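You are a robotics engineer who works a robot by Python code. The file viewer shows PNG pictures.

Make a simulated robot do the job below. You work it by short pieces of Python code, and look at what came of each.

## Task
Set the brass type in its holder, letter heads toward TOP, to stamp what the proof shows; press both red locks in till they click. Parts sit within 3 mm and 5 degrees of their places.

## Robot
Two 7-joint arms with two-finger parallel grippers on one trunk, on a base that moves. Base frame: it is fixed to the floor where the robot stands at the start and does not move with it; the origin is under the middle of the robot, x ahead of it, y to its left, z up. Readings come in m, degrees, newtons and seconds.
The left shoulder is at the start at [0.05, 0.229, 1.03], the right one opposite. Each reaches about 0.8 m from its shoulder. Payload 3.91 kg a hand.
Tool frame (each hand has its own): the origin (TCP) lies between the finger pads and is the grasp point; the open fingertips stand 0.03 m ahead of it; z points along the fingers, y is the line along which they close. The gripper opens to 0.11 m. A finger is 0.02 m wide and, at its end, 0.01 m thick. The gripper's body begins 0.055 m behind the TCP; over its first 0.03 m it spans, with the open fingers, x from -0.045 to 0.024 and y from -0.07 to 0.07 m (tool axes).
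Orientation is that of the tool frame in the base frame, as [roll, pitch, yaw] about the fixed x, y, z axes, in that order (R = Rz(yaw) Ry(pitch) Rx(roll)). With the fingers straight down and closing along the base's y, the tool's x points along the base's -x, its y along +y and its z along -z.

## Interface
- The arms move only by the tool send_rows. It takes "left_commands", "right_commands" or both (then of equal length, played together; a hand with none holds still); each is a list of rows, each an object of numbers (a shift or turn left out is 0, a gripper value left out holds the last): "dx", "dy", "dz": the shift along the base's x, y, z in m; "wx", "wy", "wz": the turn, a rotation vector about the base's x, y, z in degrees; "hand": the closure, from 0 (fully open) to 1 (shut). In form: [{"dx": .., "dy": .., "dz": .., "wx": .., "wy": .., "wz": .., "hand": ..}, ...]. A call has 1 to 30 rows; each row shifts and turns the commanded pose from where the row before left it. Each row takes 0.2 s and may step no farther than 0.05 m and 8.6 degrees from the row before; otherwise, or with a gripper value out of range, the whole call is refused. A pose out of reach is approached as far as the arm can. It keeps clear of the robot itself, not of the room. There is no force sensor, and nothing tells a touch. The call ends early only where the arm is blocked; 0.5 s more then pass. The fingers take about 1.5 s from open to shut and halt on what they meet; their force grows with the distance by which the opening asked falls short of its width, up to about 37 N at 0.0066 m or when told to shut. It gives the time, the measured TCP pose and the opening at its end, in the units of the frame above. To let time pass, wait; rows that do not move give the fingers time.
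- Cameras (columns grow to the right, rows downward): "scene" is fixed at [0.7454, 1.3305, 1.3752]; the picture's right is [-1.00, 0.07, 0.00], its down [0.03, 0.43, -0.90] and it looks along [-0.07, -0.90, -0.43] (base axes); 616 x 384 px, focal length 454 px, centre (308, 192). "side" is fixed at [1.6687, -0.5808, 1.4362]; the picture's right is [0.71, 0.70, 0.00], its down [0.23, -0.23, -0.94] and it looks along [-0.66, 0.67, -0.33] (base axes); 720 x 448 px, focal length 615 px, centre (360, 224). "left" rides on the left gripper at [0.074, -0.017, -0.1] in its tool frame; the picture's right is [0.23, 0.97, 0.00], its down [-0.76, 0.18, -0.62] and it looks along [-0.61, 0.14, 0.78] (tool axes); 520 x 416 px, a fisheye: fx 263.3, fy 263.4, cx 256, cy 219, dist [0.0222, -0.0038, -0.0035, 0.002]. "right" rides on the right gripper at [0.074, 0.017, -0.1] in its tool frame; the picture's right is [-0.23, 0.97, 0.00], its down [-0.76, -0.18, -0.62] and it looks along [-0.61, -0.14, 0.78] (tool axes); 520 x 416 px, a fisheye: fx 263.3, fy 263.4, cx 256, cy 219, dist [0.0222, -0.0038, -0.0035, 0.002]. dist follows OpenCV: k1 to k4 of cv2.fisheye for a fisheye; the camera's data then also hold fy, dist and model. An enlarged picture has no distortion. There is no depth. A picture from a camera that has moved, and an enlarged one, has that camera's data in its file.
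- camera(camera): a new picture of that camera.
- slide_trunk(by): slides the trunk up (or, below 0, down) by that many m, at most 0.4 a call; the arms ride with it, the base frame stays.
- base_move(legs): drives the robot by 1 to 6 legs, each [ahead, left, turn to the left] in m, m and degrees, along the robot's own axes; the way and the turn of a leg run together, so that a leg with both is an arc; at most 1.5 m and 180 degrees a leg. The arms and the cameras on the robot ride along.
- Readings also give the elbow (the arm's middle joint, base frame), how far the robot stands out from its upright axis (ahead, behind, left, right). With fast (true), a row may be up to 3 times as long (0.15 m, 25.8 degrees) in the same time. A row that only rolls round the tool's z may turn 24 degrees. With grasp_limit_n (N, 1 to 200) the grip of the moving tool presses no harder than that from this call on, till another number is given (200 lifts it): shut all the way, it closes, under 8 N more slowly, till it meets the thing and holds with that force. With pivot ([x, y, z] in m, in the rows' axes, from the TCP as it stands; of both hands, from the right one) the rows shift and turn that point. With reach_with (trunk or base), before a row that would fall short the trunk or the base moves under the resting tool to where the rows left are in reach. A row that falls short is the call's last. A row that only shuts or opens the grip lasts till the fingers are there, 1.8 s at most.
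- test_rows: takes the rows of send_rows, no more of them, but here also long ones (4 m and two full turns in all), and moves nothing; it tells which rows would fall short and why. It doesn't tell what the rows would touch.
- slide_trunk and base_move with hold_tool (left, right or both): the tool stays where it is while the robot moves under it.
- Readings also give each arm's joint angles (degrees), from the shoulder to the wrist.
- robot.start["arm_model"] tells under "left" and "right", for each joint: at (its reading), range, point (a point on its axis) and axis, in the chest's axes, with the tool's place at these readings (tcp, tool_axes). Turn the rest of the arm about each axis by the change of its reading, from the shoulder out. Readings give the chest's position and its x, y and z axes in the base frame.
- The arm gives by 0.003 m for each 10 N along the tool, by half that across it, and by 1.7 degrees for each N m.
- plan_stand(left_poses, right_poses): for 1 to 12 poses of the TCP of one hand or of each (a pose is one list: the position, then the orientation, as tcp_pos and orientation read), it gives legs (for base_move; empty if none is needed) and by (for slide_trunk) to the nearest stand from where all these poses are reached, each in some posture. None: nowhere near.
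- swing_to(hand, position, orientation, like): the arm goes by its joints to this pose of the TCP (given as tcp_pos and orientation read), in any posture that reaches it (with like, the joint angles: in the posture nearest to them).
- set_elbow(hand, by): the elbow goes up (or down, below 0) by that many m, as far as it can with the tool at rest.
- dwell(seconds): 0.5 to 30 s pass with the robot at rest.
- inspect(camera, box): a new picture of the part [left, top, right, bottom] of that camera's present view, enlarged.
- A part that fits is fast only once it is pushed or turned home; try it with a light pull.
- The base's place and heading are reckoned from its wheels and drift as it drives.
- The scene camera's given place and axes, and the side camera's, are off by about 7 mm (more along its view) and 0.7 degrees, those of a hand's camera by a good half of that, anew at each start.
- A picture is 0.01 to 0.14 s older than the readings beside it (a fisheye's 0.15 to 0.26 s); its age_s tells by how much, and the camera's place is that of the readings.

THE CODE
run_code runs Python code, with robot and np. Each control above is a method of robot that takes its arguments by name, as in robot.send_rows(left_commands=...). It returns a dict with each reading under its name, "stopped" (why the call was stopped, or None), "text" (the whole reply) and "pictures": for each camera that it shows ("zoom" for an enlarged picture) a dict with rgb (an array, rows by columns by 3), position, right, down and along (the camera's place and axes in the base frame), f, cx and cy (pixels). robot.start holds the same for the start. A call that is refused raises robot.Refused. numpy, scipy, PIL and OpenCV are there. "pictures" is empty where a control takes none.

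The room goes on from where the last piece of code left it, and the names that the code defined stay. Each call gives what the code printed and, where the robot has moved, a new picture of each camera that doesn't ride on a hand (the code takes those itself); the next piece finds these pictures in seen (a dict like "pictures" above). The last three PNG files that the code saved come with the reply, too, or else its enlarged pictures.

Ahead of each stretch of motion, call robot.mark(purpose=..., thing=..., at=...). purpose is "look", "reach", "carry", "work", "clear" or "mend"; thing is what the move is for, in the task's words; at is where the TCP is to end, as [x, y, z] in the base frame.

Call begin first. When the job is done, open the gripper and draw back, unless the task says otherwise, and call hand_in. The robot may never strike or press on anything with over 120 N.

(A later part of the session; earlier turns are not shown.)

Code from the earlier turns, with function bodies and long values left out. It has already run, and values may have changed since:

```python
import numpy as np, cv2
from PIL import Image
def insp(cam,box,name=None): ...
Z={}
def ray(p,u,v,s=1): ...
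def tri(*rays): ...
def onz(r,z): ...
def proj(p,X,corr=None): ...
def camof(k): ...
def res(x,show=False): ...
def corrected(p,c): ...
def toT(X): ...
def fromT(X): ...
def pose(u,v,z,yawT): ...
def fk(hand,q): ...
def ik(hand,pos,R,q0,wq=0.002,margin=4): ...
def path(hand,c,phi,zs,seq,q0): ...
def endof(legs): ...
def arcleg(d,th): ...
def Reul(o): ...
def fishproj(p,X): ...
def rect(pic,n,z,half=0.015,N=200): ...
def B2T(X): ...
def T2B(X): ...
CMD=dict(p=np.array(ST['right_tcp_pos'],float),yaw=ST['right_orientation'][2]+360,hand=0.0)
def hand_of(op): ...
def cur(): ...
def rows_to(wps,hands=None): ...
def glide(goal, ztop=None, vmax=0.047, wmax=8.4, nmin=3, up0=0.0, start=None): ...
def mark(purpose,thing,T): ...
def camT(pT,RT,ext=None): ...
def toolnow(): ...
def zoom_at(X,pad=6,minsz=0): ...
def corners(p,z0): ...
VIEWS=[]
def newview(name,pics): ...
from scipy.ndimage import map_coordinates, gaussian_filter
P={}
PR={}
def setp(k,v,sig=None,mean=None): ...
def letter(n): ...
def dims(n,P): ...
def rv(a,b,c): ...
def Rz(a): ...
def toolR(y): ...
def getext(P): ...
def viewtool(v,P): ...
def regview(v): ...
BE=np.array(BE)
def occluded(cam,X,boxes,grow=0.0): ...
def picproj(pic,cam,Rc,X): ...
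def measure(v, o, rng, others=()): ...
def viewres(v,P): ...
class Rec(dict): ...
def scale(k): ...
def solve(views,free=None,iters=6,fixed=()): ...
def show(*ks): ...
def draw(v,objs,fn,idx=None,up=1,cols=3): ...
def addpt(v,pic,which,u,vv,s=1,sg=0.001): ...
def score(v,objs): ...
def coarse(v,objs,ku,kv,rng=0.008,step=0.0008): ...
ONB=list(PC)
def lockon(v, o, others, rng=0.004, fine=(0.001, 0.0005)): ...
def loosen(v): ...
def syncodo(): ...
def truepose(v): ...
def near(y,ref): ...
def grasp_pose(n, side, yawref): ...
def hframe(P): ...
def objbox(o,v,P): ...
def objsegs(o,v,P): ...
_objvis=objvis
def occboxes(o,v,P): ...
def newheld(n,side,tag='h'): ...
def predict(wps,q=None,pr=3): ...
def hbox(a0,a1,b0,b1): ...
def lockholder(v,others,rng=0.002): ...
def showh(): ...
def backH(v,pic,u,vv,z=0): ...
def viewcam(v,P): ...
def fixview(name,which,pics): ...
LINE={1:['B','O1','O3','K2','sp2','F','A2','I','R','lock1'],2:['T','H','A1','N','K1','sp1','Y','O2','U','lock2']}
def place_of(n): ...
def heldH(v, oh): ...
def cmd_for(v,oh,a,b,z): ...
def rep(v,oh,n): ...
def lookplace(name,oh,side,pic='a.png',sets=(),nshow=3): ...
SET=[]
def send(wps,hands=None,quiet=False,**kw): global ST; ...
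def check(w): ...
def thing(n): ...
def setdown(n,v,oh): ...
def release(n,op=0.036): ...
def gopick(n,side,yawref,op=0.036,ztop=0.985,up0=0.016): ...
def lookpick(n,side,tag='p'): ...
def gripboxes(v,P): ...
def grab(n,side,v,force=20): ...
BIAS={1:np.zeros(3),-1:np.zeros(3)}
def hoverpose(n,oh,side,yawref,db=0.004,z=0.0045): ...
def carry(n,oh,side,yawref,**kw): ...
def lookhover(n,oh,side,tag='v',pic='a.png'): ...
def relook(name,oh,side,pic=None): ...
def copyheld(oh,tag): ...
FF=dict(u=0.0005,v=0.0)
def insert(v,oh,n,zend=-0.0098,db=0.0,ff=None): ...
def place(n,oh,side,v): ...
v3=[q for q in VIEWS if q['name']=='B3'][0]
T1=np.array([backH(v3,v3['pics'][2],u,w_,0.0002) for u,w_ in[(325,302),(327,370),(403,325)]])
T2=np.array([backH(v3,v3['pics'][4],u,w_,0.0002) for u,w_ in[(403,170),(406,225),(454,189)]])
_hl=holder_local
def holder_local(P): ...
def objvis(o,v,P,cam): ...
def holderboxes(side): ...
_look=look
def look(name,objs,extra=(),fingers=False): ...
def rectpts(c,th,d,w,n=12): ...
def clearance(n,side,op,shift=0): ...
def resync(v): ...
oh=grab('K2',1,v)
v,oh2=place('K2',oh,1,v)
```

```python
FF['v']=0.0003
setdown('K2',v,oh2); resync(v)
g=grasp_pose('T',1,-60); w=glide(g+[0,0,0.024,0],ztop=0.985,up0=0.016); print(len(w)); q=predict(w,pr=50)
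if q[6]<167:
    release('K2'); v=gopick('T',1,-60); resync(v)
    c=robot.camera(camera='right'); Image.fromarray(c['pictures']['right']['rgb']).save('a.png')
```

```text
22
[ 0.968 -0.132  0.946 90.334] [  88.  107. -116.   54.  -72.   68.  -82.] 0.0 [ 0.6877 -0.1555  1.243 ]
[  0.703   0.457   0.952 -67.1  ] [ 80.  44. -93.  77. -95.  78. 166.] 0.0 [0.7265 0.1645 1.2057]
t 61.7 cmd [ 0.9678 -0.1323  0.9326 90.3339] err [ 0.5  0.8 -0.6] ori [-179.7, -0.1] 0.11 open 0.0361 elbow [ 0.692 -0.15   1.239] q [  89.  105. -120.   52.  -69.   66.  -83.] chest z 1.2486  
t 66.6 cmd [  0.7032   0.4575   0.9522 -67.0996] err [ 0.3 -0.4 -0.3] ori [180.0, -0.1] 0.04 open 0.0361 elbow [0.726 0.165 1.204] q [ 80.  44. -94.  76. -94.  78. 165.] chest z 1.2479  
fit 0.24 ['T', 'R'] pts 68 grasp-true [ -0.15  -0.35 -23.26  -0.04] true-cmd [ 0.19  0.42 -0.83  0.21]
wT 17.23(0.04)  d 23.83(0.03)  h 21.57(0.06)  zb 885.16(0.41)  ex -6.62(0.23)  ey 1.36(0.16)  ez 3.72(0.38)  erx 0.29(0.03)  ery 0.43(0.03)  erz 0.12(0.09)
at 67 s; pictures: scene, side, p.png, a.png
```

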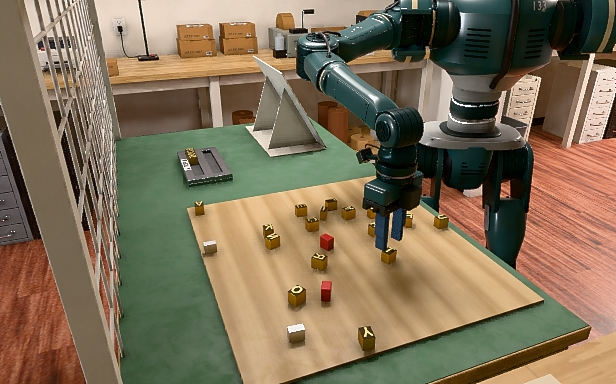

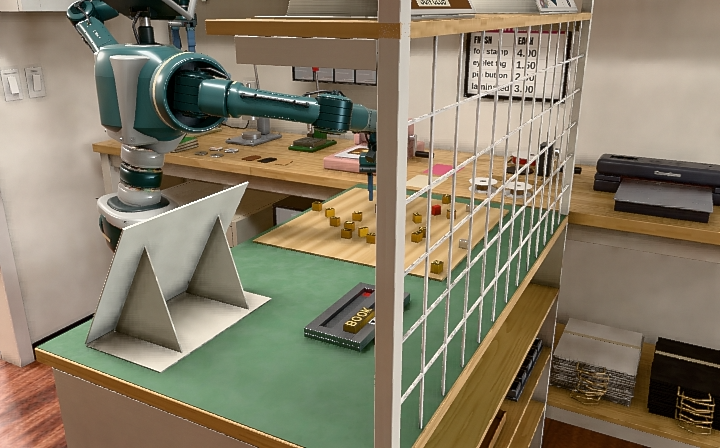

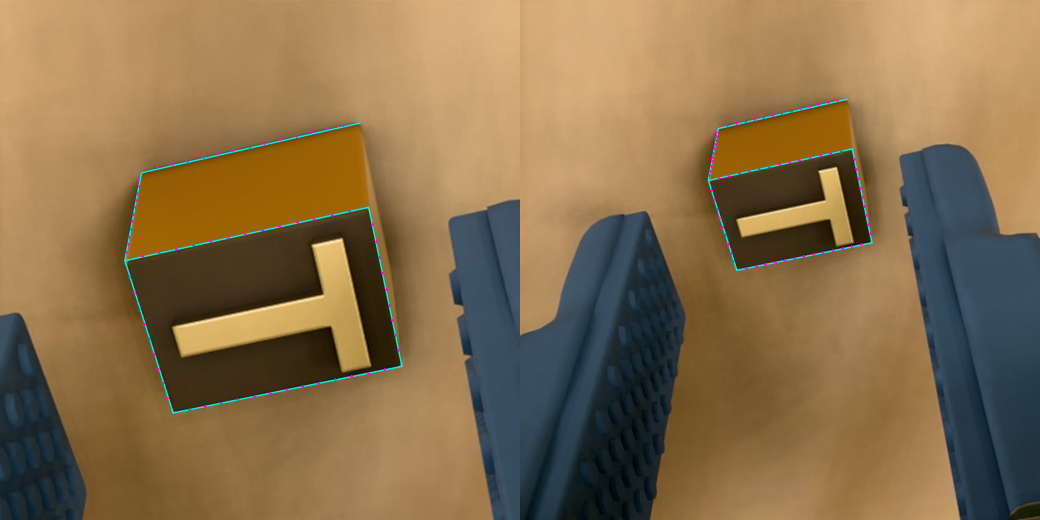

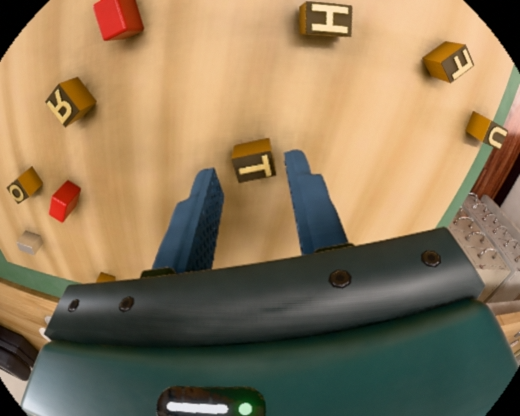

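```python
def rectify(v,o,dz=0.0015,half=0.014,N=560):
    cam,Rc=viewcam(v,P); c,R,D=objbox(o,v,P); g=np.linspace(half,-half,N); A,Bq=np.meshgrid(g,g,indexing='ij')
    X=np.stack([A.ravel(),Bq.ravel(),np.full(N*N,D[2]/2+dz)],1)@R.T+c; best=None
    for pic in sorted(v['pics'],key=lambda p:-p['f']):
        uv,z=picproj(pic,cam,Rc,X); ins=((uv>0)&(uv<520)).all(1).mean()
        if best is None or ins>best[0]+0.02: best=(ins,pic,uv)
    _,pic,uv=best; uv=uv-0.5
    return cv2.remap(pic['rgb'],uv[:,0].reshape(N,N).astype('f4'),uv[:,1].reshape(N,N).astype('f4'),cv2.INTER_CUBIC)
v['pics'].append(robot.inspect(camera='right',box=[295,0,358,42])['pictures']['zoom']); lockon(v,'H',ONB,0.002); solve(VIEWS); im=rectify(v,'H'); Image.fromarray(np.hstack([im,rectify(v,'T')])).save('c.png')
g_=im.astype(float).sum(2)
def runs(p):
    t=(p.max()+np.percentile(p,20))/2; b=p>t; return np.where(b[1:]!=b[:-1])[0]
print('mid',runs(g_[60:500,270:290].mean(1))+60,'stems',runs(g_[60:500,165:185].mean(1))+60,runs(g_[60:500,375:395].mean(1))+60, P['H.th'])
oh=grab('T',1,v); carry('T',oh,1,90,z=0.004); v=lookhover('T',oh,1); v,oh2=place('T',oh,1,v)
```

```text
mid [252 315] stems [125 127 130 133 135 137 139 143 146 156 159 165 167 453] [104 454] -168.10540082777678
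t 68.5 cmd [  0.7032   0.4577   0.9279 -67.2679] err [ 0.5 -1.6 -1. ] ori [180.0, -0.1] 0.3 open 0.0235 elbow [0.722 0.167 1.197] q [ 78.  43. -95.  75. -95.  75. 165.] chest z 1.2479  
t 73.4 cmd [ 0.9214 -0.1884  0.9458 90.4423] err [-0.8 -0.9 -1.1] ori [180.0, 0.0] 0.09 open 0.0235 elbow [ 0.636 -0.208  1.238] q [  92.  120. -115.   64.  -80.   69.  -83.] chest z 1.2517  
fit 0.24 {'T@h': 57, 'holder': 165}
T off its place: across 0.00 along 3.54, bottom over the top 6.72 mm, turn 0.13, tilt [ 0.15 -2.35]  true-cmd [-0.84 -1.88 -0.67  0.09]
T@h.u -1.59(0.21)  T@h.v 0.49(0.10)  T@h.z 29.07(0.39)  T@h.rx 0.14(0.25)  T@h.ry 2.28(0.13)  T@h.rz 0.04(0.21)
t 74.7 cmd [ 0.9221 -0.1916  0.9293 90.3564] err [0.6 0.8 0.9] ori [179.9, -0.1] 0.22 open 0.0235 elbow [ 0.644 -0.201  1.233] q [  94.  119. -118.   61.  -79.   68.  -85.] chest z 1.2515  
fit 0.32
T off its place: across 0.59 along 2.08, bottom over the top -7.35 mm, turn 0.01, tilt [ 0.05 -2.25]  true-cmd [-0.65  0.05  1.97  0.13]
T@h2.u -1.76(0.17)  T@h2.v 0.53(0.08)  T@h2.z 29.26(0.36)  T@h2.rx 0.10(0.25)  T@h2.ry 2.08(0.16)  T@h2.rz 0.08(0.21)
at 75 s; pictures: scene, side, c.png, a.png, b.png
```

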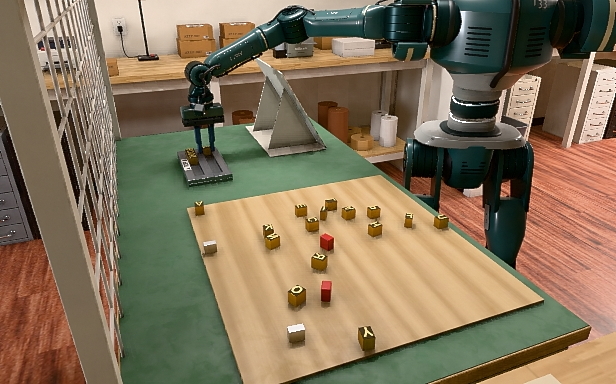

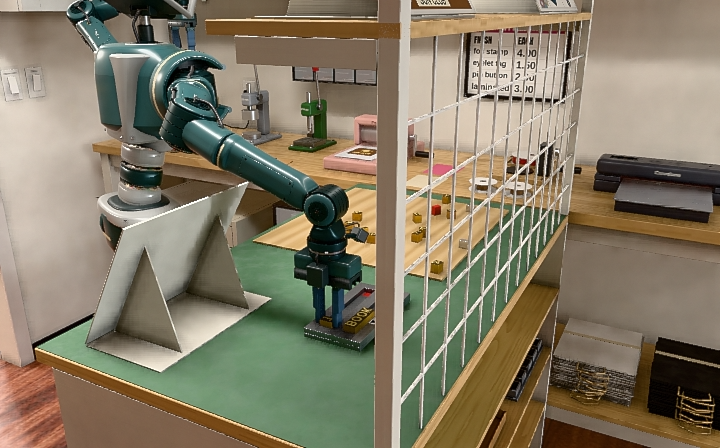

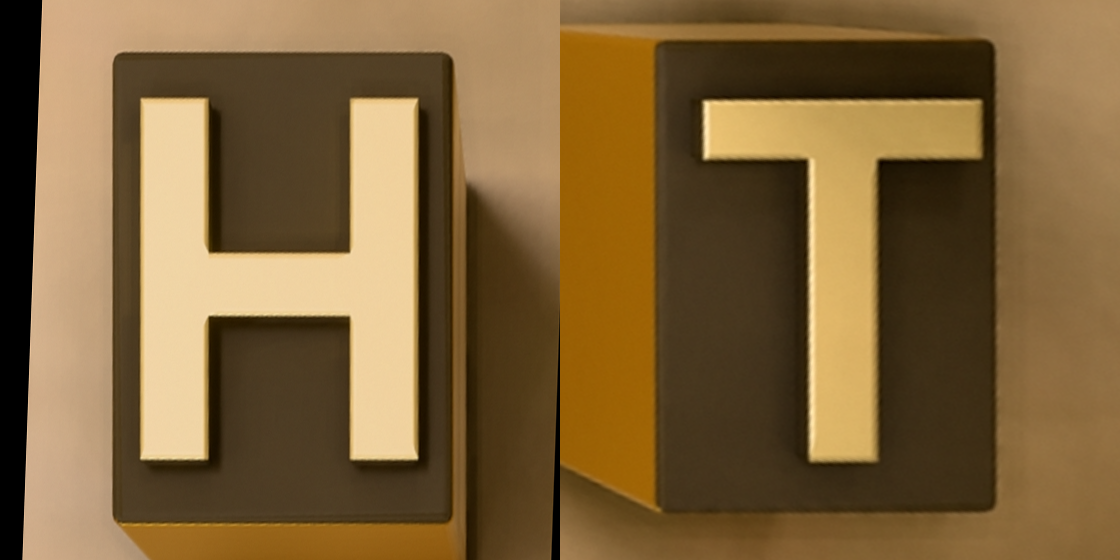

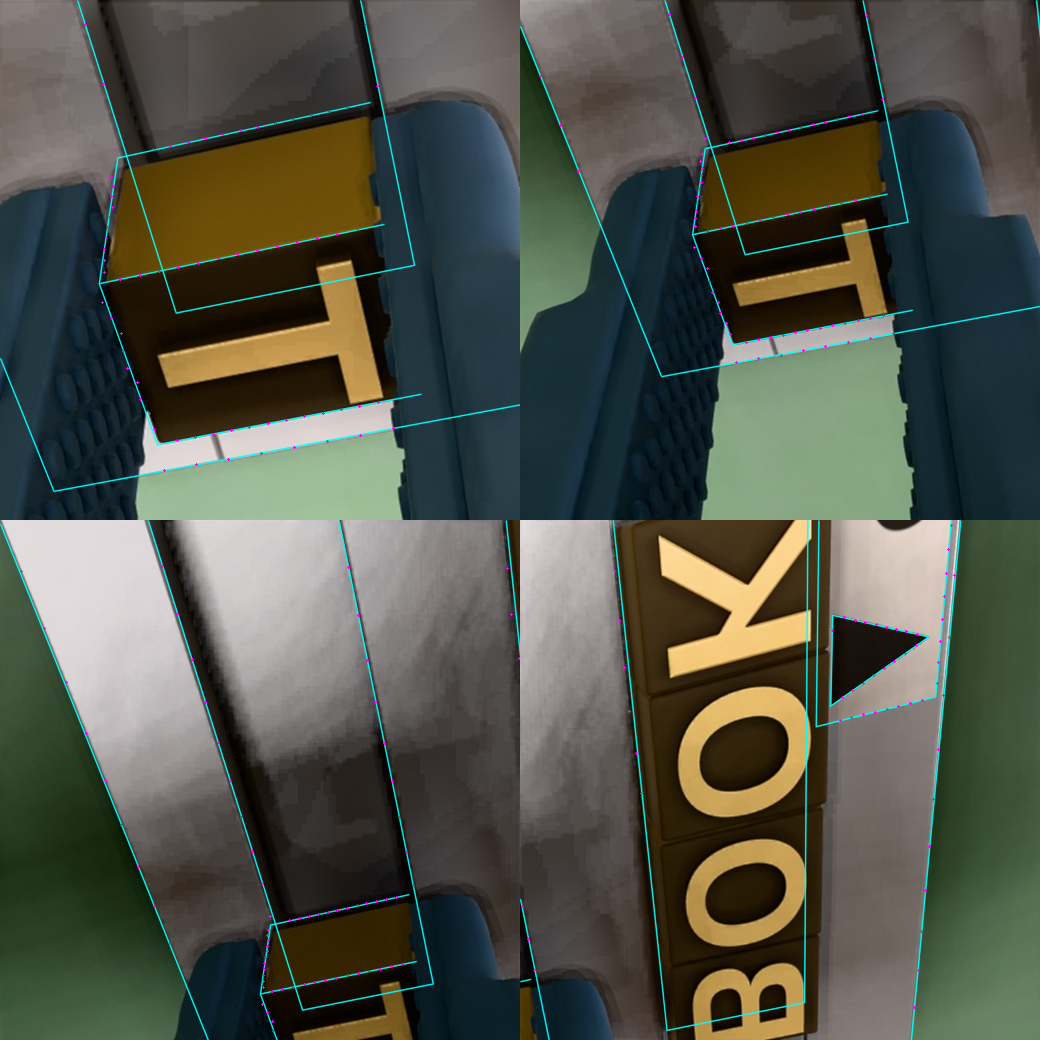

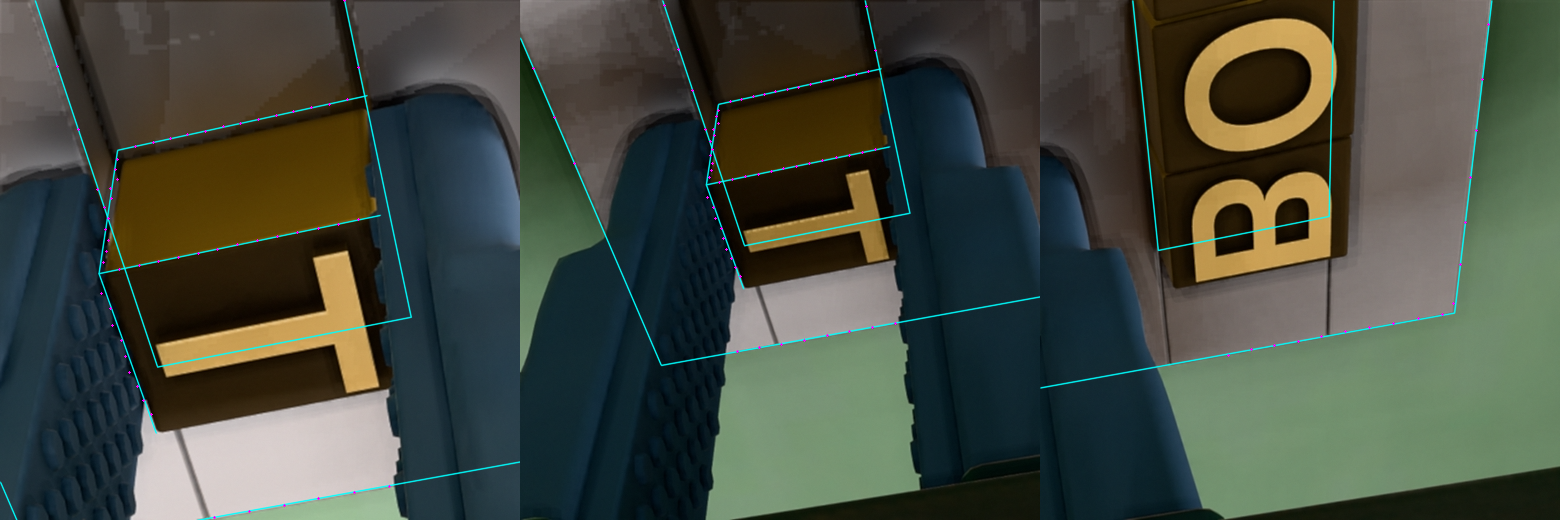

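```python
def coarseheld(v,o):
    cam,Rc=viewcam(v,P); pic=v['pics'][0]; g=gaussian_filter(pic['rgb'].astype('f4'),(1.5,1.5,0)); 
    if letter(o.split('@')[0])!='sp': g=np.dstack([g[...,0]-g[...,2],g.mean(2)*0.4])
    gy,gx=np.gradient(g,axis=(0,1)); u0,z0=PR[o+'.u'][0],PR[o+'.z'][0]; best=(-1e9,)
    for a in('v','rx','ry','rz'): P[o+'.'+a]=0.
    ids=[i for i in range(12) if (BE[i,:,1].min()>0 and BE[i,0,0]!=BE[i,1,0]) or (BE[i,:,1].max()<0 and BE[i,:,2].min()>0)]
    for du in np.arange(-0.003,0.00301,0.00015):
        for dz in np.arange(-0.002,0.00201,0.0004):
            P[o+'.u']=u0+du;P[o+'.z']=z0+dz; S=objsegs(o,v,P)[ids]; t=np.linspace(0.15,0.8,12); X=S[:,None,0]+(S[:,None,1]-S[:,None,0])*t[None,:,None]
            uv,_=picproj(pic,cam,Rc,X); i=np.clip(uv[...,1].astype(int),0,519); j=np.clip(uv[...,0].astype(int),0,519)
            s=np.sqrt(np.linalg.norm(gy[i,j],axis=-1)).mean(1).sum()-0.1*((du/0.001)**2+(dz/0.001)**2)
            if s>best[0]: best=(s,u0+du,z0+dz)
    P[o+'.u'],P[o+'.z']=best[1:]; return np.round([(best[1]-u0)*1e3,(best[2]-z0)*1e3],2)
def newheld(n,side,tag='h'):
    o=n+'@'+tag; D=dims(n,P); off=0.01-D[1]/2+0.0012; tip={'sp':0.0125,'lock':0.0135}.get(letter(n),0.013)
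    setp(o+'.u',-side*off,0.0008); setp(o+'.v',0,0.00015); setp(o+'.z',0.03+tip-D[2]/2,0.0006)
    setp(o+'.rx',0,0.2); setp(o+'.ry',0,0.3); setp(o+'.rz',0,0.3); return o
vv=[q for q in VIEWS if q['name']=='Tv'][0]; oh=newheld('T',1); print(coarseheld(vv,oh)); lockon(vv,oh,['holder'],rng=0,fine=(0.0005,0.0004))
v['meas'].pop(oh2); print(solve(VIEWS)[-3:]); rep(vv,oh,'T'); oh2=copyheld(oh,'h2'); lockon(v,oh2,['holder'],rng=0,fine=(0.0006,0.0004)); solve(VIEWS); rep(v,oh2,'T'); show(*[oh2+'.'+a for a in('u','v','z','rx','ry','rz')])
draw(vv,['holder',oh],'a.png',idx=[0]); draw(v,['holder',oh2],'b.png',idx=[0,1,2])
pz=insp('scene',[180,160,240,197]); A=cv2.cvtColor(Z['h2']['rgb'],cv2.COLOR_RGB2GRAY).astype('f4'); Bq=cv2.cvtColor(pz['rgb'],cv2.COLOR_RGB2GRAY).astype('f4')
def shift(A,Bq,box):
    x0,y0,x1,y1=box; W=np.eye(2,3,dtype='f4'); _,W=cv2.findTransformECC(A[y0:y1,x0:x1],Bq[y0:y1,x0:x1],W,cv2.MOTION_TRANSLATION); return W[:,2]
print('holder shift px (0.25 mm each)',shift(A,Bq,(60,180,220,300)),shift(A,Bq,(430,120,570,230)))
Image.fromarray(np.hstack([Z['h2']['rgb'],pz['rgb']])).save('c.png')
```

```text
[-1.35  0.  ]
[0.26, 0.19, 0.33]
T off its place: across -0.40 along 0.74, bottom over the top 3.57 mm, turn 0.19, tilt [0.01 0.11]  true-cmd [-1.11  1.44 15.81  0.23]
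T off its place: across 0.10 along -0.61, bottom over the top -10.29 mm, turn 0.12, tilt [-0.03  0.21]  true-cmd [-0.59  0.14  1.94  0.14]
T@h2.u -3.83(0.21)  T@h2.v 0.06(0.08)  T@h2.z 31.90(0.38)  T@h2.rx 0.03(0.17)  T@h2.ry -0.39(0.13)  T@h2.rz -0.04(0.18)
holder shift px (0.25 mm each) [-0.0062  0.005 ] [-0.1368  0.0171]
at 75 s; pictures: a.png, b.png, c.png
```

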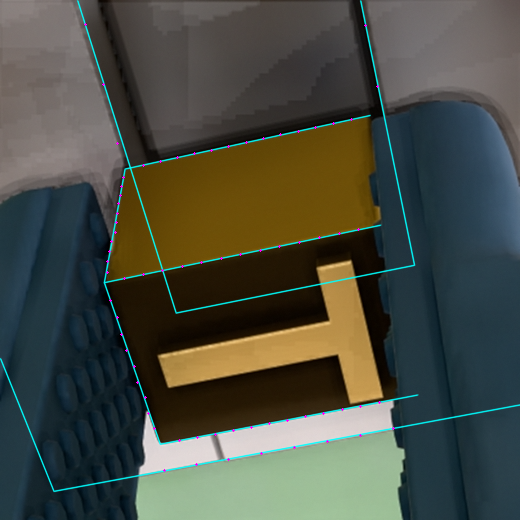

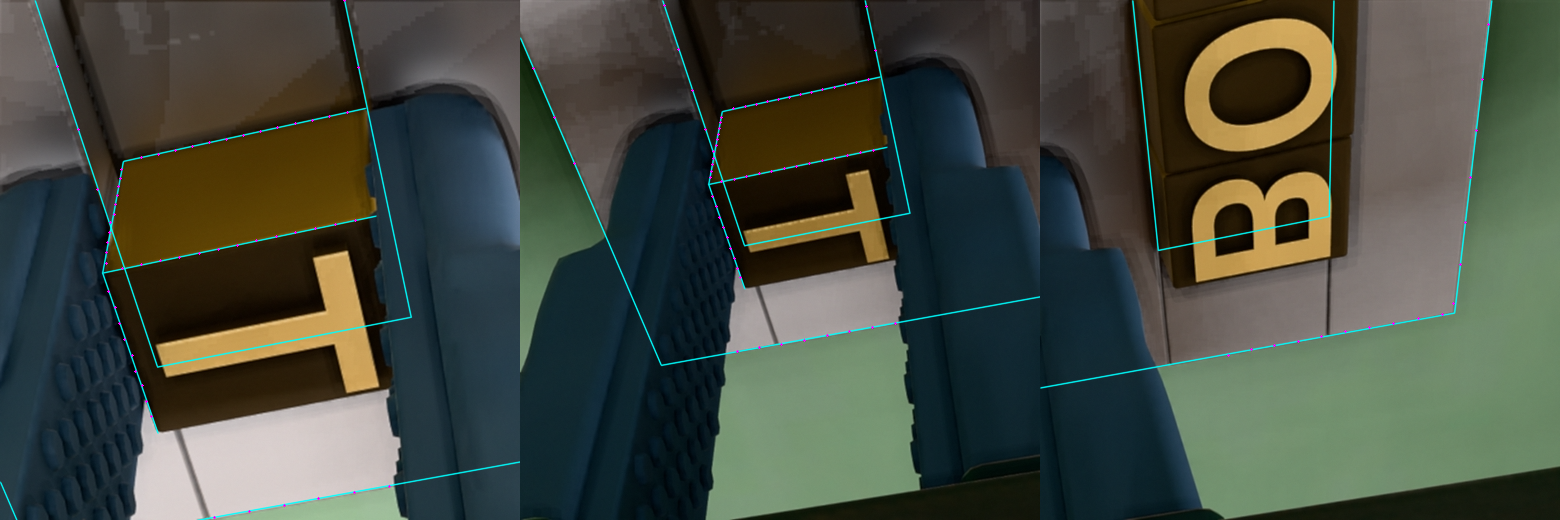

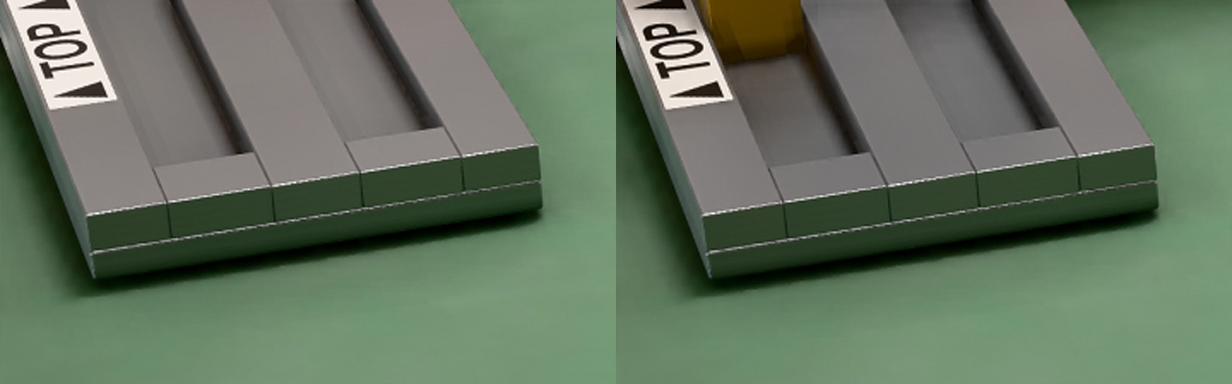

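```python
def lookhover(n,oh,side,tag='v',pic='a.png'):
    l=1 if n in LINE[1] else 2; i=LINE[l].index(n); sets=[m+'@s' for m in LINE[l][max(0,i-1):i] if m+'@s' in SET]
    v=look(n+tag,[oh]+sets,extra=holderboxes(side)); oth=[oh,'holder']+SET
    print('coarse',coarseheld(v,oh),end=' '); lockon(v,oh,oth,rng=0,fine=(0.0005,0.0004)); lockholder(v,oth,0.003)
    r=solve(VIEWS,iters=8); syncodo(); print('fit',r[-1],{o:len(m) for o,m in v['meas'].items()})
    rep(v,oh,n); show(*[oh+'.'+a for a in('u','v','z','rx','ry','rz')])
    draw(v,['holder',oh]+sets,pic,idx=[0,len(sets)+3,len(sets)+4],cols=3); return v
def lookplace(name,oh,side,pic='a.png',sets=(),nshow=3):
    v=look(name,[oh],extra=holderboxes(side)); oth=[oh,'holder']+SET
    lockon(v,oh,oth,rng=0,fine=(0.0006,0.0004)); lockholder(v,oth,0.0015)
    r=solve([v],free=lambda k:k.startswith((name+'.',oh+'.')),iters=8); print('fit',r[-1],end=' ')
    rep(v,oh,oh.split('@')[0]); show(*[oh+'.'+a for a in('u','v','z','rx','ry','rz')])
    if pic: draw(v,['holder',oh],pic,idx=range(nshow))
    return v
def relook(name,oh,side,pic=None):
    v=look(name,[oh],extra=holderboxes(side)); oth=[oh,'holder']+SET
    measure(v,oh,0.0004,oth); lockholder(v,oth,0.0015)
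    r=solve([v],free=lambda k:k.startswith((name+'.',)),iters=8); print('fit',r[-1],end=' ')
    rep(v,oh,oh.split('@')[0]); return v
def place(n,oh,side,v):
    a,b=place_of(n); now,t=heldH(v,oh); ff=None
    if abs(now[0]-a)>0.0025 or abs(now[3])>1.5 or np.abs(t).max()>1.2 or now[2]<0.0015 or not 0.0008<now[1]-b<0.007: raise RuntimeError('check the hover')
    if abs(now[0]-a)>0.0007:
        e=now[1]-b; send([cmd_for(v,oh,a+FF['u']*0.5,b+e*0.85,(now[2]+0.0016)/2),cmd_for(v,oh,a+FF['u']*0.6,b+e*0.7,0.0016)]); v=relook(n+'w',oh,side); ff=FF['u']*0.5
        if abs(heldH(v,oh)[0][0]-a)>0.0007: raise RuntimeError('still off')
    insert(v,oh,n,ff=ff); oh2=copyheld(oh,'h2'); v=lookplace(n+'x',oh2,side,pic='b.png'); return v,oh2
def flip(n): P[n+'.th']+=180; PR[n+'.th']=(PR[n+'.th'][0]+180,PR[n+'.th'][1])
def flipmeas(n):
    # turning a box by 180 degrees renumbers its edges
    mp=[int(np.argmin([np.abs(BE[j].mean(0)-BE[i].mean(0)*[-1,-1,1]).sum() for j in range(12)])) for i in range(12)]
    for q in VIEWS:
        if n in q['meas'] and len(q['meas'][n]): q['meas'][n][:,0]=[mp[int(i)] for i in q['meas'][n][:,0]]
# the O turned earlier: renumber its old measurements too
mp=[int(np.argmin([np.abs(BE[j].mean(0)-BE[i].mean(0)*[-1,-1,1]).sum() for j in range(12)])) for i in range(12)]
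for q in VIEWS:
    if q['name'] in('B0','B1','B2','S0') and 'O1' in q['meas']: q['meas']['O1'][:,0]=[mp[int(i)] for i in q['meas']['O1'][:,0]]
flip('H'); flipmeas('H'); print(solve(VIEWS)); syncodo()
setdown('T',v,oh2); mark('clear','brass type T',cur()+[0,0,0.02,0]); send([cur()+[0,0.0015,0.0024,0]]); release('T')
v=gopick('H',1,100); resync(v)
```

```text
[0.23, 0.29, 0.28, 0.25, 0.2, 0.15, 0.16, 0.11, 0.21, 0.13, 0.13, 0.15, 0.39, 0.13, 0.15, 0.13, 0.22, 0.14, 0.13, 0.26, 0.19, 0.25]
t 75.1 cmd [ 0.9221 -0.1901  0.9317 90.3499] err [ 0.7 -0.7 -1.5] ori [180.0, -0.1] 0.22 open 0.0235 elbow [ 0.642 -0.204  1.233] q [  94.  119. -118.   62.  -79.   68.  -84.] chest z 1.2521  
t 75.6 cmd [ 0.9221 -0.1901  0.9317 90.3499] err [ 0.5 -1.1 -1.6] ori [180.0, -0.1] 0.22 open 0.0364 elbow [ 0.642 -0.202  1.232] q [  94.  119. -118.   61.  -79.   68.  -84.] chest z 1.2522  
t 79.3 cmd [  0.6799   0.3707   0.9521 101.8912] err [ 0.9 -1.2  1.1] ori [-179.8, -0.1] 0.48 open 0.0364 elbow [0.751 0.088 1.218] q [ 81.  59. -98. 101. -97.  76.   6.] chest z 1.2489  
fit 0.23 ['H', 'F', 'lock1'] pts 68 grasp-true [ -0.     2.56 -24.29  -0.29] true-cmd [ 0.03 -2.25  0.34  0.32]
wH 17.19(0.03)  d 23.81(0.03)  h 21.49(0.05)  zb 885.13(0.37)  ex -6.78(0.20)  ey 1.32(0.14)  ez 4.01(0.33)  erx 0.27(0.03)  ery 0.43(0.03)  erz 0.16(0.08)
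at 79 s; pictures: scene, side, p.png
```

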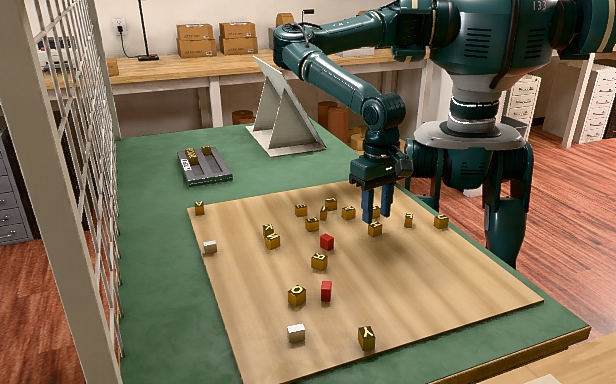

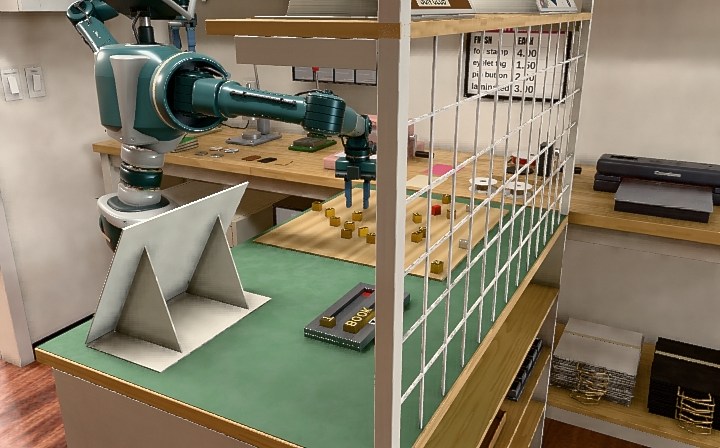

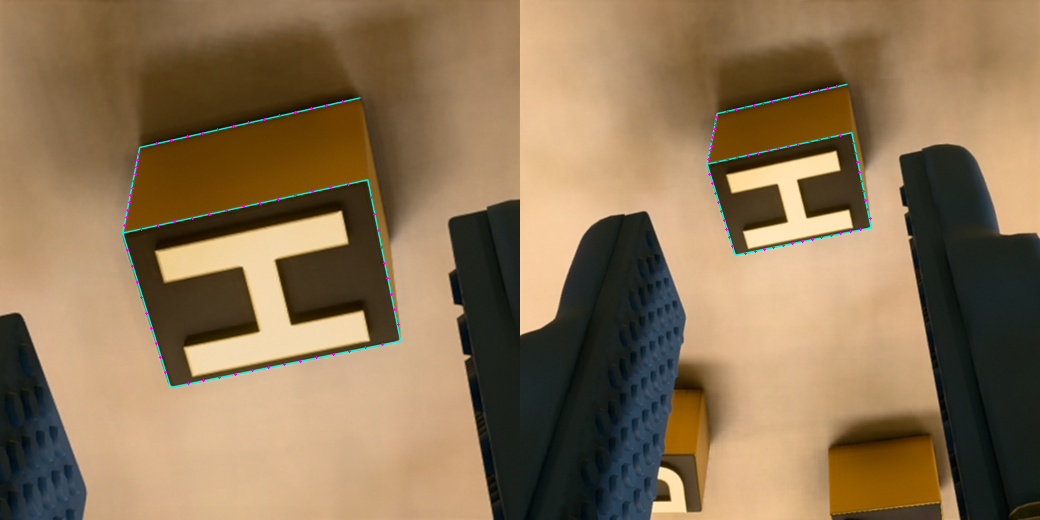

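```python
oh=grab('H',1,v); carry('H',oh,1,90,z=0.004,db=0.0045); v=lookhover('H',oh,1); v,oh2=place('H',oh,1,v)
```

```text
t 81.2 cmd [  0.6799   0.3707   0.9281 101.5659] err [-0.3 -1.3 -0.9] ori [-179.8, -0.1] 0.17 open 0.0233 elbow [0.751 0.093 1.208] q [ 78.  58. -98.  98. -99.  73.   6.] chest z 1.2488  
t 84.9 cmd [ 0.9209 -0.1707  0.9456 90.3641] err [-0.2  0.8 -0.1] ori [-179.8, -0.1] 0.27 open 0.0232 elbow [ 0.643 -0.202  1.24 ] q [  91.  119. -113.   66.  -81.   69.  -80.] chest z 1.2484  
coarse [-1.65  1.2 ] fit 0.31 {'H@h': 56, 'holder': 212}
H off its place: across -0.84 along 2.48, bottom over the top 2.74 mm, turn 0.21, tilt [ 0.25 -0.39]  true-cmd [-0.43 -0.44  0.01  0.25]
H@h.u -4.01(0.18)  H@h.v -0.23(0.08)  H@h.z 33.17(0.31)  H@h.rx 0.03(0.17)  H@h.ry 0.28(0.12)  H@h.rz 0.07(0.17)
t 85.5 cmd [ 0.922  -0.1714  0.9444 90.1554] err [-0.3  0.1  0.3] ori [-179.8, -0.1] 0.48 open 0.0232 elbow [ 0.642 -0.203  1.236] q [  91.  119. -114.   66.  -81.   69.  -80.] chest z 1.2484  
fit 0.32 H off its place: across -0.13 along 2.66, bottom over the top 2.01 mm, turn 0.19, tilt [ 0.24 -0.46]  true-cmd [-0.75  0.42  0.42  0.45]
t 87.0 cmd [ 0.9223 -0.1738  0.9326 89.9627] err [ 0.3  0.5 -0.2] ori [-179.8, 0.0] 0.17 open 0.0232 elbow [ 0.647 -0.2    1.233] q [  92.  118. -117.   64.  -80.   68.  -81.] chest z 1.2484  
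fit 0.31 H off its place: across 0.15 along 0.44, bottom over the top -10.44 mm, turn -0.28, tilt [ 0.06 -0.2 ]  true-cmd [-0.82  0.68 -0.41  0.15]
H@h2.u -3.95(0.16)  H@h2.v -0.25(0.08)  H@h2.z 33.00(0.34)  H@h2.rx 0.01(0.17)  H@h2.ry 0.24(0.12)  H@h2.rz 0.05(0.17)
at 87 s; pictures: scene, side, a.png, b.png
```

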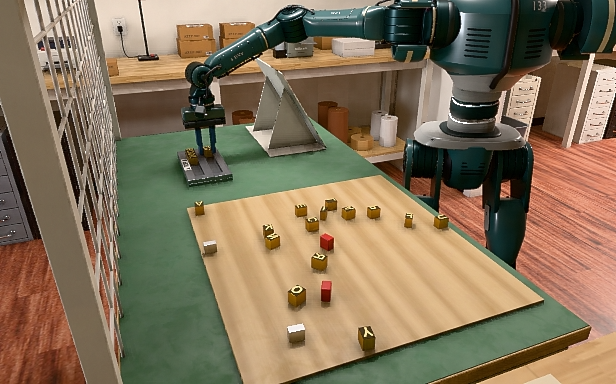

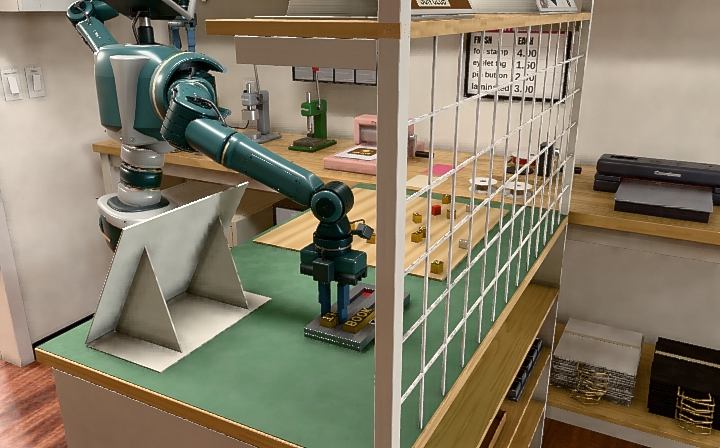

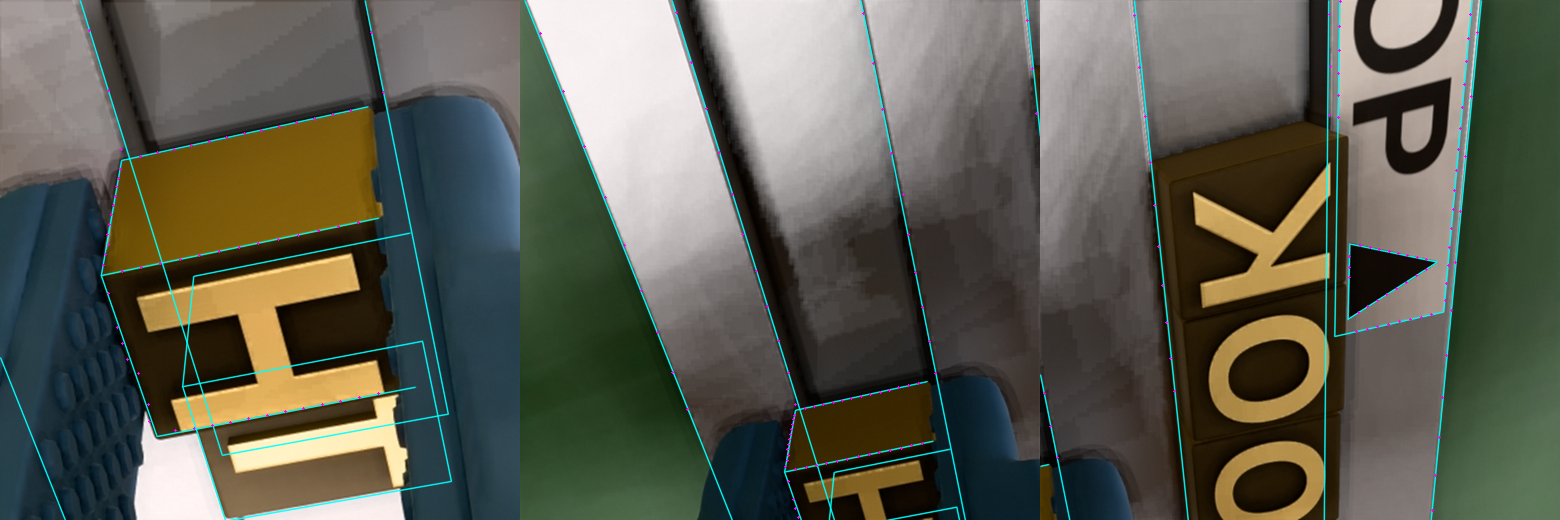

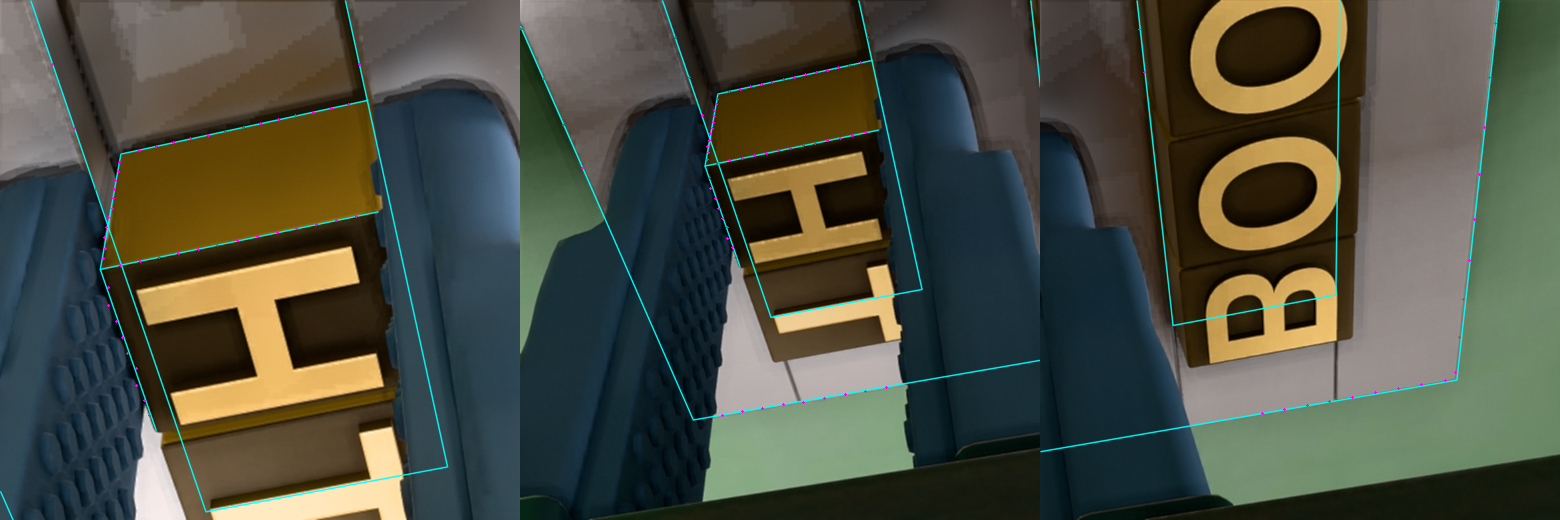

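```python
def objvis(o,v,P,cam):
    if o=='holder': return np.ones(22,bool),np.ones(22)
    ok,w=_objvis(o,v,P,cam)
    if '@h' in o:
        ok=ok&~((BE[:,:,0].min(1)>0)&(BE[:,:,2].min(1)>0))
        if '@h2' in o or letter(o.split('@')[0])[0] not in 'slOI': ok=ok&~((BE[:,:,1].max(1)<0)&(BE[:,:,2].min(1)>0))
        w=np.where((BE[:,:,0].max(1)<0)&(BE[:,:,2].min(1)>0),0.3,1.0)
    return ok,w
def coarseheld(v,o):
    cam,Rc=viewcam(v,P); pic=v['pics'][0]; g=gaussian_filter(pic['rgb'].astype('f4'),(1.5,1.5,0)); sp=letter(o.split('@')[0])=='sp'
    if not sp: g=np.dstack([g[...,0]-g[...,2],g.mean(2)*0.4])
    gy,gx=np.gradient(g,axis=(0,1)); u0,z0=PR[o+'.u'][0],PR[o+'.z'][0]; best=(-1e9,)
    for a in('v','rx','ry','rz'): P[o+'.'+a]=0.
    ids=[i for i in range(12) if (BE[i,:,1].min()>0 and BE[i,0,0]!=BE[i,1,0]) or (sp and BE[i,:,1].max()<0 and BE[i,:,2].min()>0)]
    for du in np.arange(-0.003,0.00301,0.00015):
        for dz in np.arange(-0.002,0.00201,0.0004):
            P[o+'.u']=u0+du;P[o+'.z']=z0+dz; S=objsegs(o,v,P)[ids]; t=np.linspace(0.15,0.8,12); X=S[:,None,0]+(S[:,None,1]-S[:,None,0])*t[None,:,None]
            uv,_=picproj(pic,cam,Rc,X); i=np.clip(uv[...,1].astype(int),0,519); j=np.clip(uv[...,0].astype(int),0,519)
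            s=np.sqrt(np.linalg.norm(gy[i,j],axis=-1)).mean(1).sum()-0.1*((du/0.001)**2+(dz/0.0007)**2)
            if s>best[0]: best=(s,u0+du,z0+dz)
    P[o+'.u'],P[o+'.z']=best[1:]; return np.round([(best[1]-u0)*1e3,(best[2]-z0)*1e3],2)
FF['v']=0.0001
setdown('H',v,oh2); resync(v); release('H'); v=gopick('A1',1,100); resync(v)
```

```text
t 87.7 cmd [ 0.9214 -0.1731  0.9322 89.9627] err [ 0.3 -0.2  0.1] ori [-179.8, 0.0] 0.17 open 0.0363 elbow [ 0.647 -0.2    1.233] q [  92.  118. -117.   64.  -80.   68.  -81.] chest z 1.2484  
t 90.9 cmd [ 0.6996  0.2878  0.9524 98.804 ] err [ 1.2 -0.3  1.2] ori [-180.0, 0.3] 0.13 open 0.0363 elbow [0.754 0.006 1.227] q [  81.   74. -100.  112. -100.   74.    6.] chest z 1.2488  
fit 0.36 ['A1', 'P', 'I'] pts 70 grasp-true [ -0.39  -0.26 -24.74  -0.43] true-cmd [0.53 0.26 0.79 0.1 ]
wA 18.77(0.06)  d 23.81(0.03)  h 21.52(0.05)  zb 885.49(0.34)  ex -6.52(0.19)  ey 1.46(0.13)  ez 3.55(0.30)  erx 0.28(0.03)  ery 0.43(0.03)  erz 0.17(0.08)
at 91 s; pictures: scene, side, p.png
```

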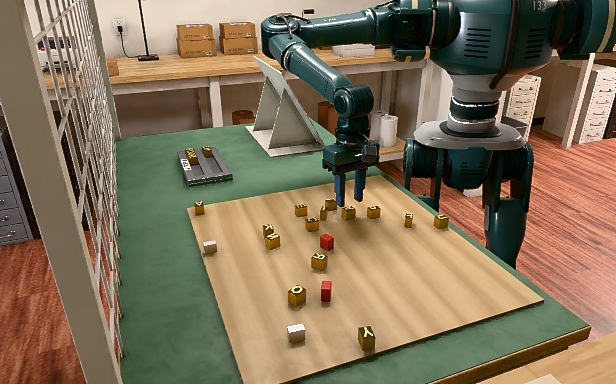

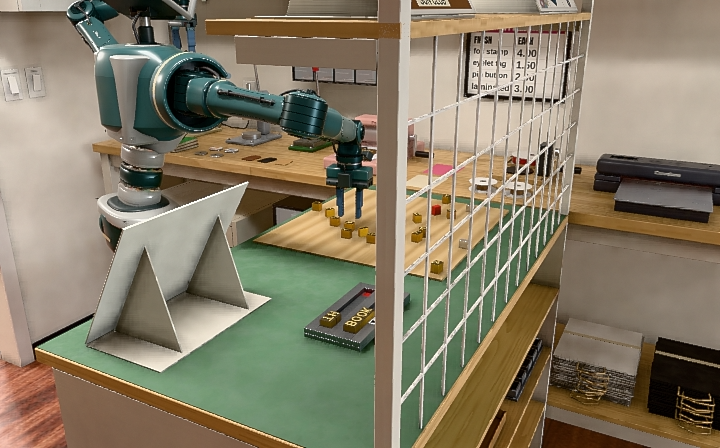

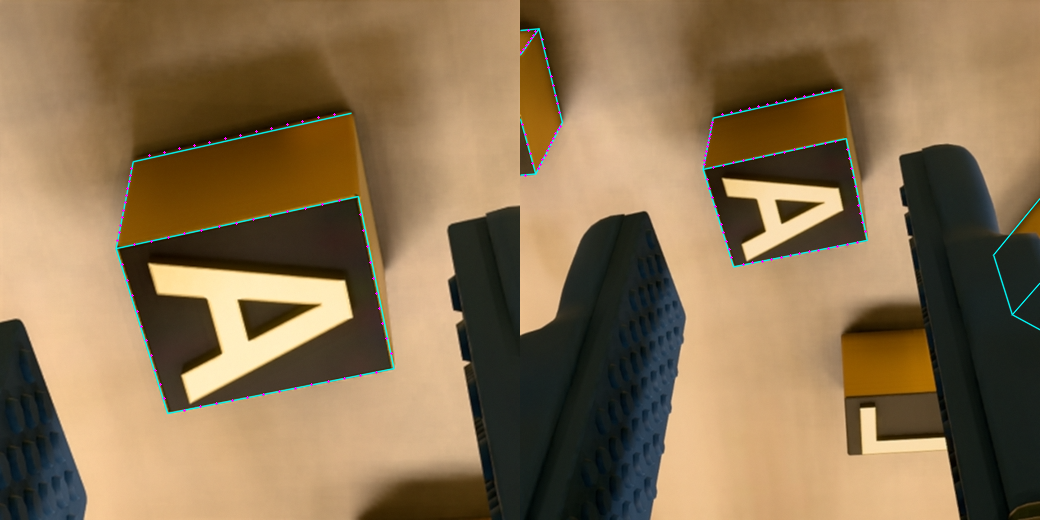

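```python
oh=grab('A1',1,v); carry('A1',oh,1,90,z=0.004,db=0.005); v=lookhover('A1',oh,1); v,oh2=place('A1',oh,1,v)
```

```text
t 93.0 cmd [ 0.6997  0.2879  0.9285 98.3932] err [ 0.3  0.1 -0.2] ori [-179.9, 0.2] 0.06 open 0.0233 elbow [0.753 0.01  1.222] q [  78.   73. -101.  110. -102.   71.    6.] chest z 1.2488  
t 96.2 cmd [ 0.921  -0.1521  0.946  90.352 ] err [ 0.3 -0.8 -0.5] ori [180.0, 0.1] 0.2 open 0.0233 elbow [ 0.649 -0.2    1.244] q [  89.  118. -112.   69.  -81.   69.  -77.] chest z 1.2464  
coarse [ 0.9 -1.2] fit 0.31 {'A1@h': 47, 'holder': 219}
A1 off its place: across -0.84 along 5.12, bottom over the top 5.94 mm, turn 0.21, tilt [ 0.2  -0.82]  true-cmd [-0.77 -0.58  1.71  0.23]
A1@h.u -1.24(0.22)  A1@h.v 0.11(0.10)  A1@h.z 32.08(0.43)  A1@h.rx 0.07(0.17)  A1@h.ry 0.87(0.14)  A1@h.rz 0.02(0.18)
t 96.9 cmd [ 0.9221 -0.1537  0.9417 90.147 ] err [ 0.2 -0.8 -0.8] ori [180.0, 0.1] 0.41 open 0.0233 elbow [ 0.644 -0.197  1.239] q [  89.  118. -113.   69.  -81.   68.  -77.] chest z 1.2465  
fit 0.31 A1 off its place: across 0.69 along 3.52, bottom over the top -0.81 mm, turn 0.15, tilt [ 0.16 -0.69]  true-cmd [-0.29 -0.54 -0.71  0.38]
t 98.1 cmd [ 0.9216 -0.1571  0.9327 90.0006] err [ 0.3 -0.7 -0.8] ori [179.9, 0.1] 0.05 open 0.0233 elbow [ 0.646 -0.198  1.238] q [  90.  118. -116.   67.  -80.   67.  -77.] chest z 1.2465  
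fit 0.27 A1 off its place: across 0.39 along 0.92, bottom over the top -9.32 mm, turn -0.34, tilt [ 0.22 -0.83]  true-cmd [-0.04  0.25 -0.17  0.05]
A1@h2.u -1.26(0.15)  A1@h2.v 0.11(0.08)  A1@h2.z 32.15(0.34)  A1@h2.rx 0.14(0.17)  A1@h2.ry 0.94(0.12)  A1@h2.rz 0.04(0.17)
at 98 s; pictures: scene, side, a.png, b.png
```

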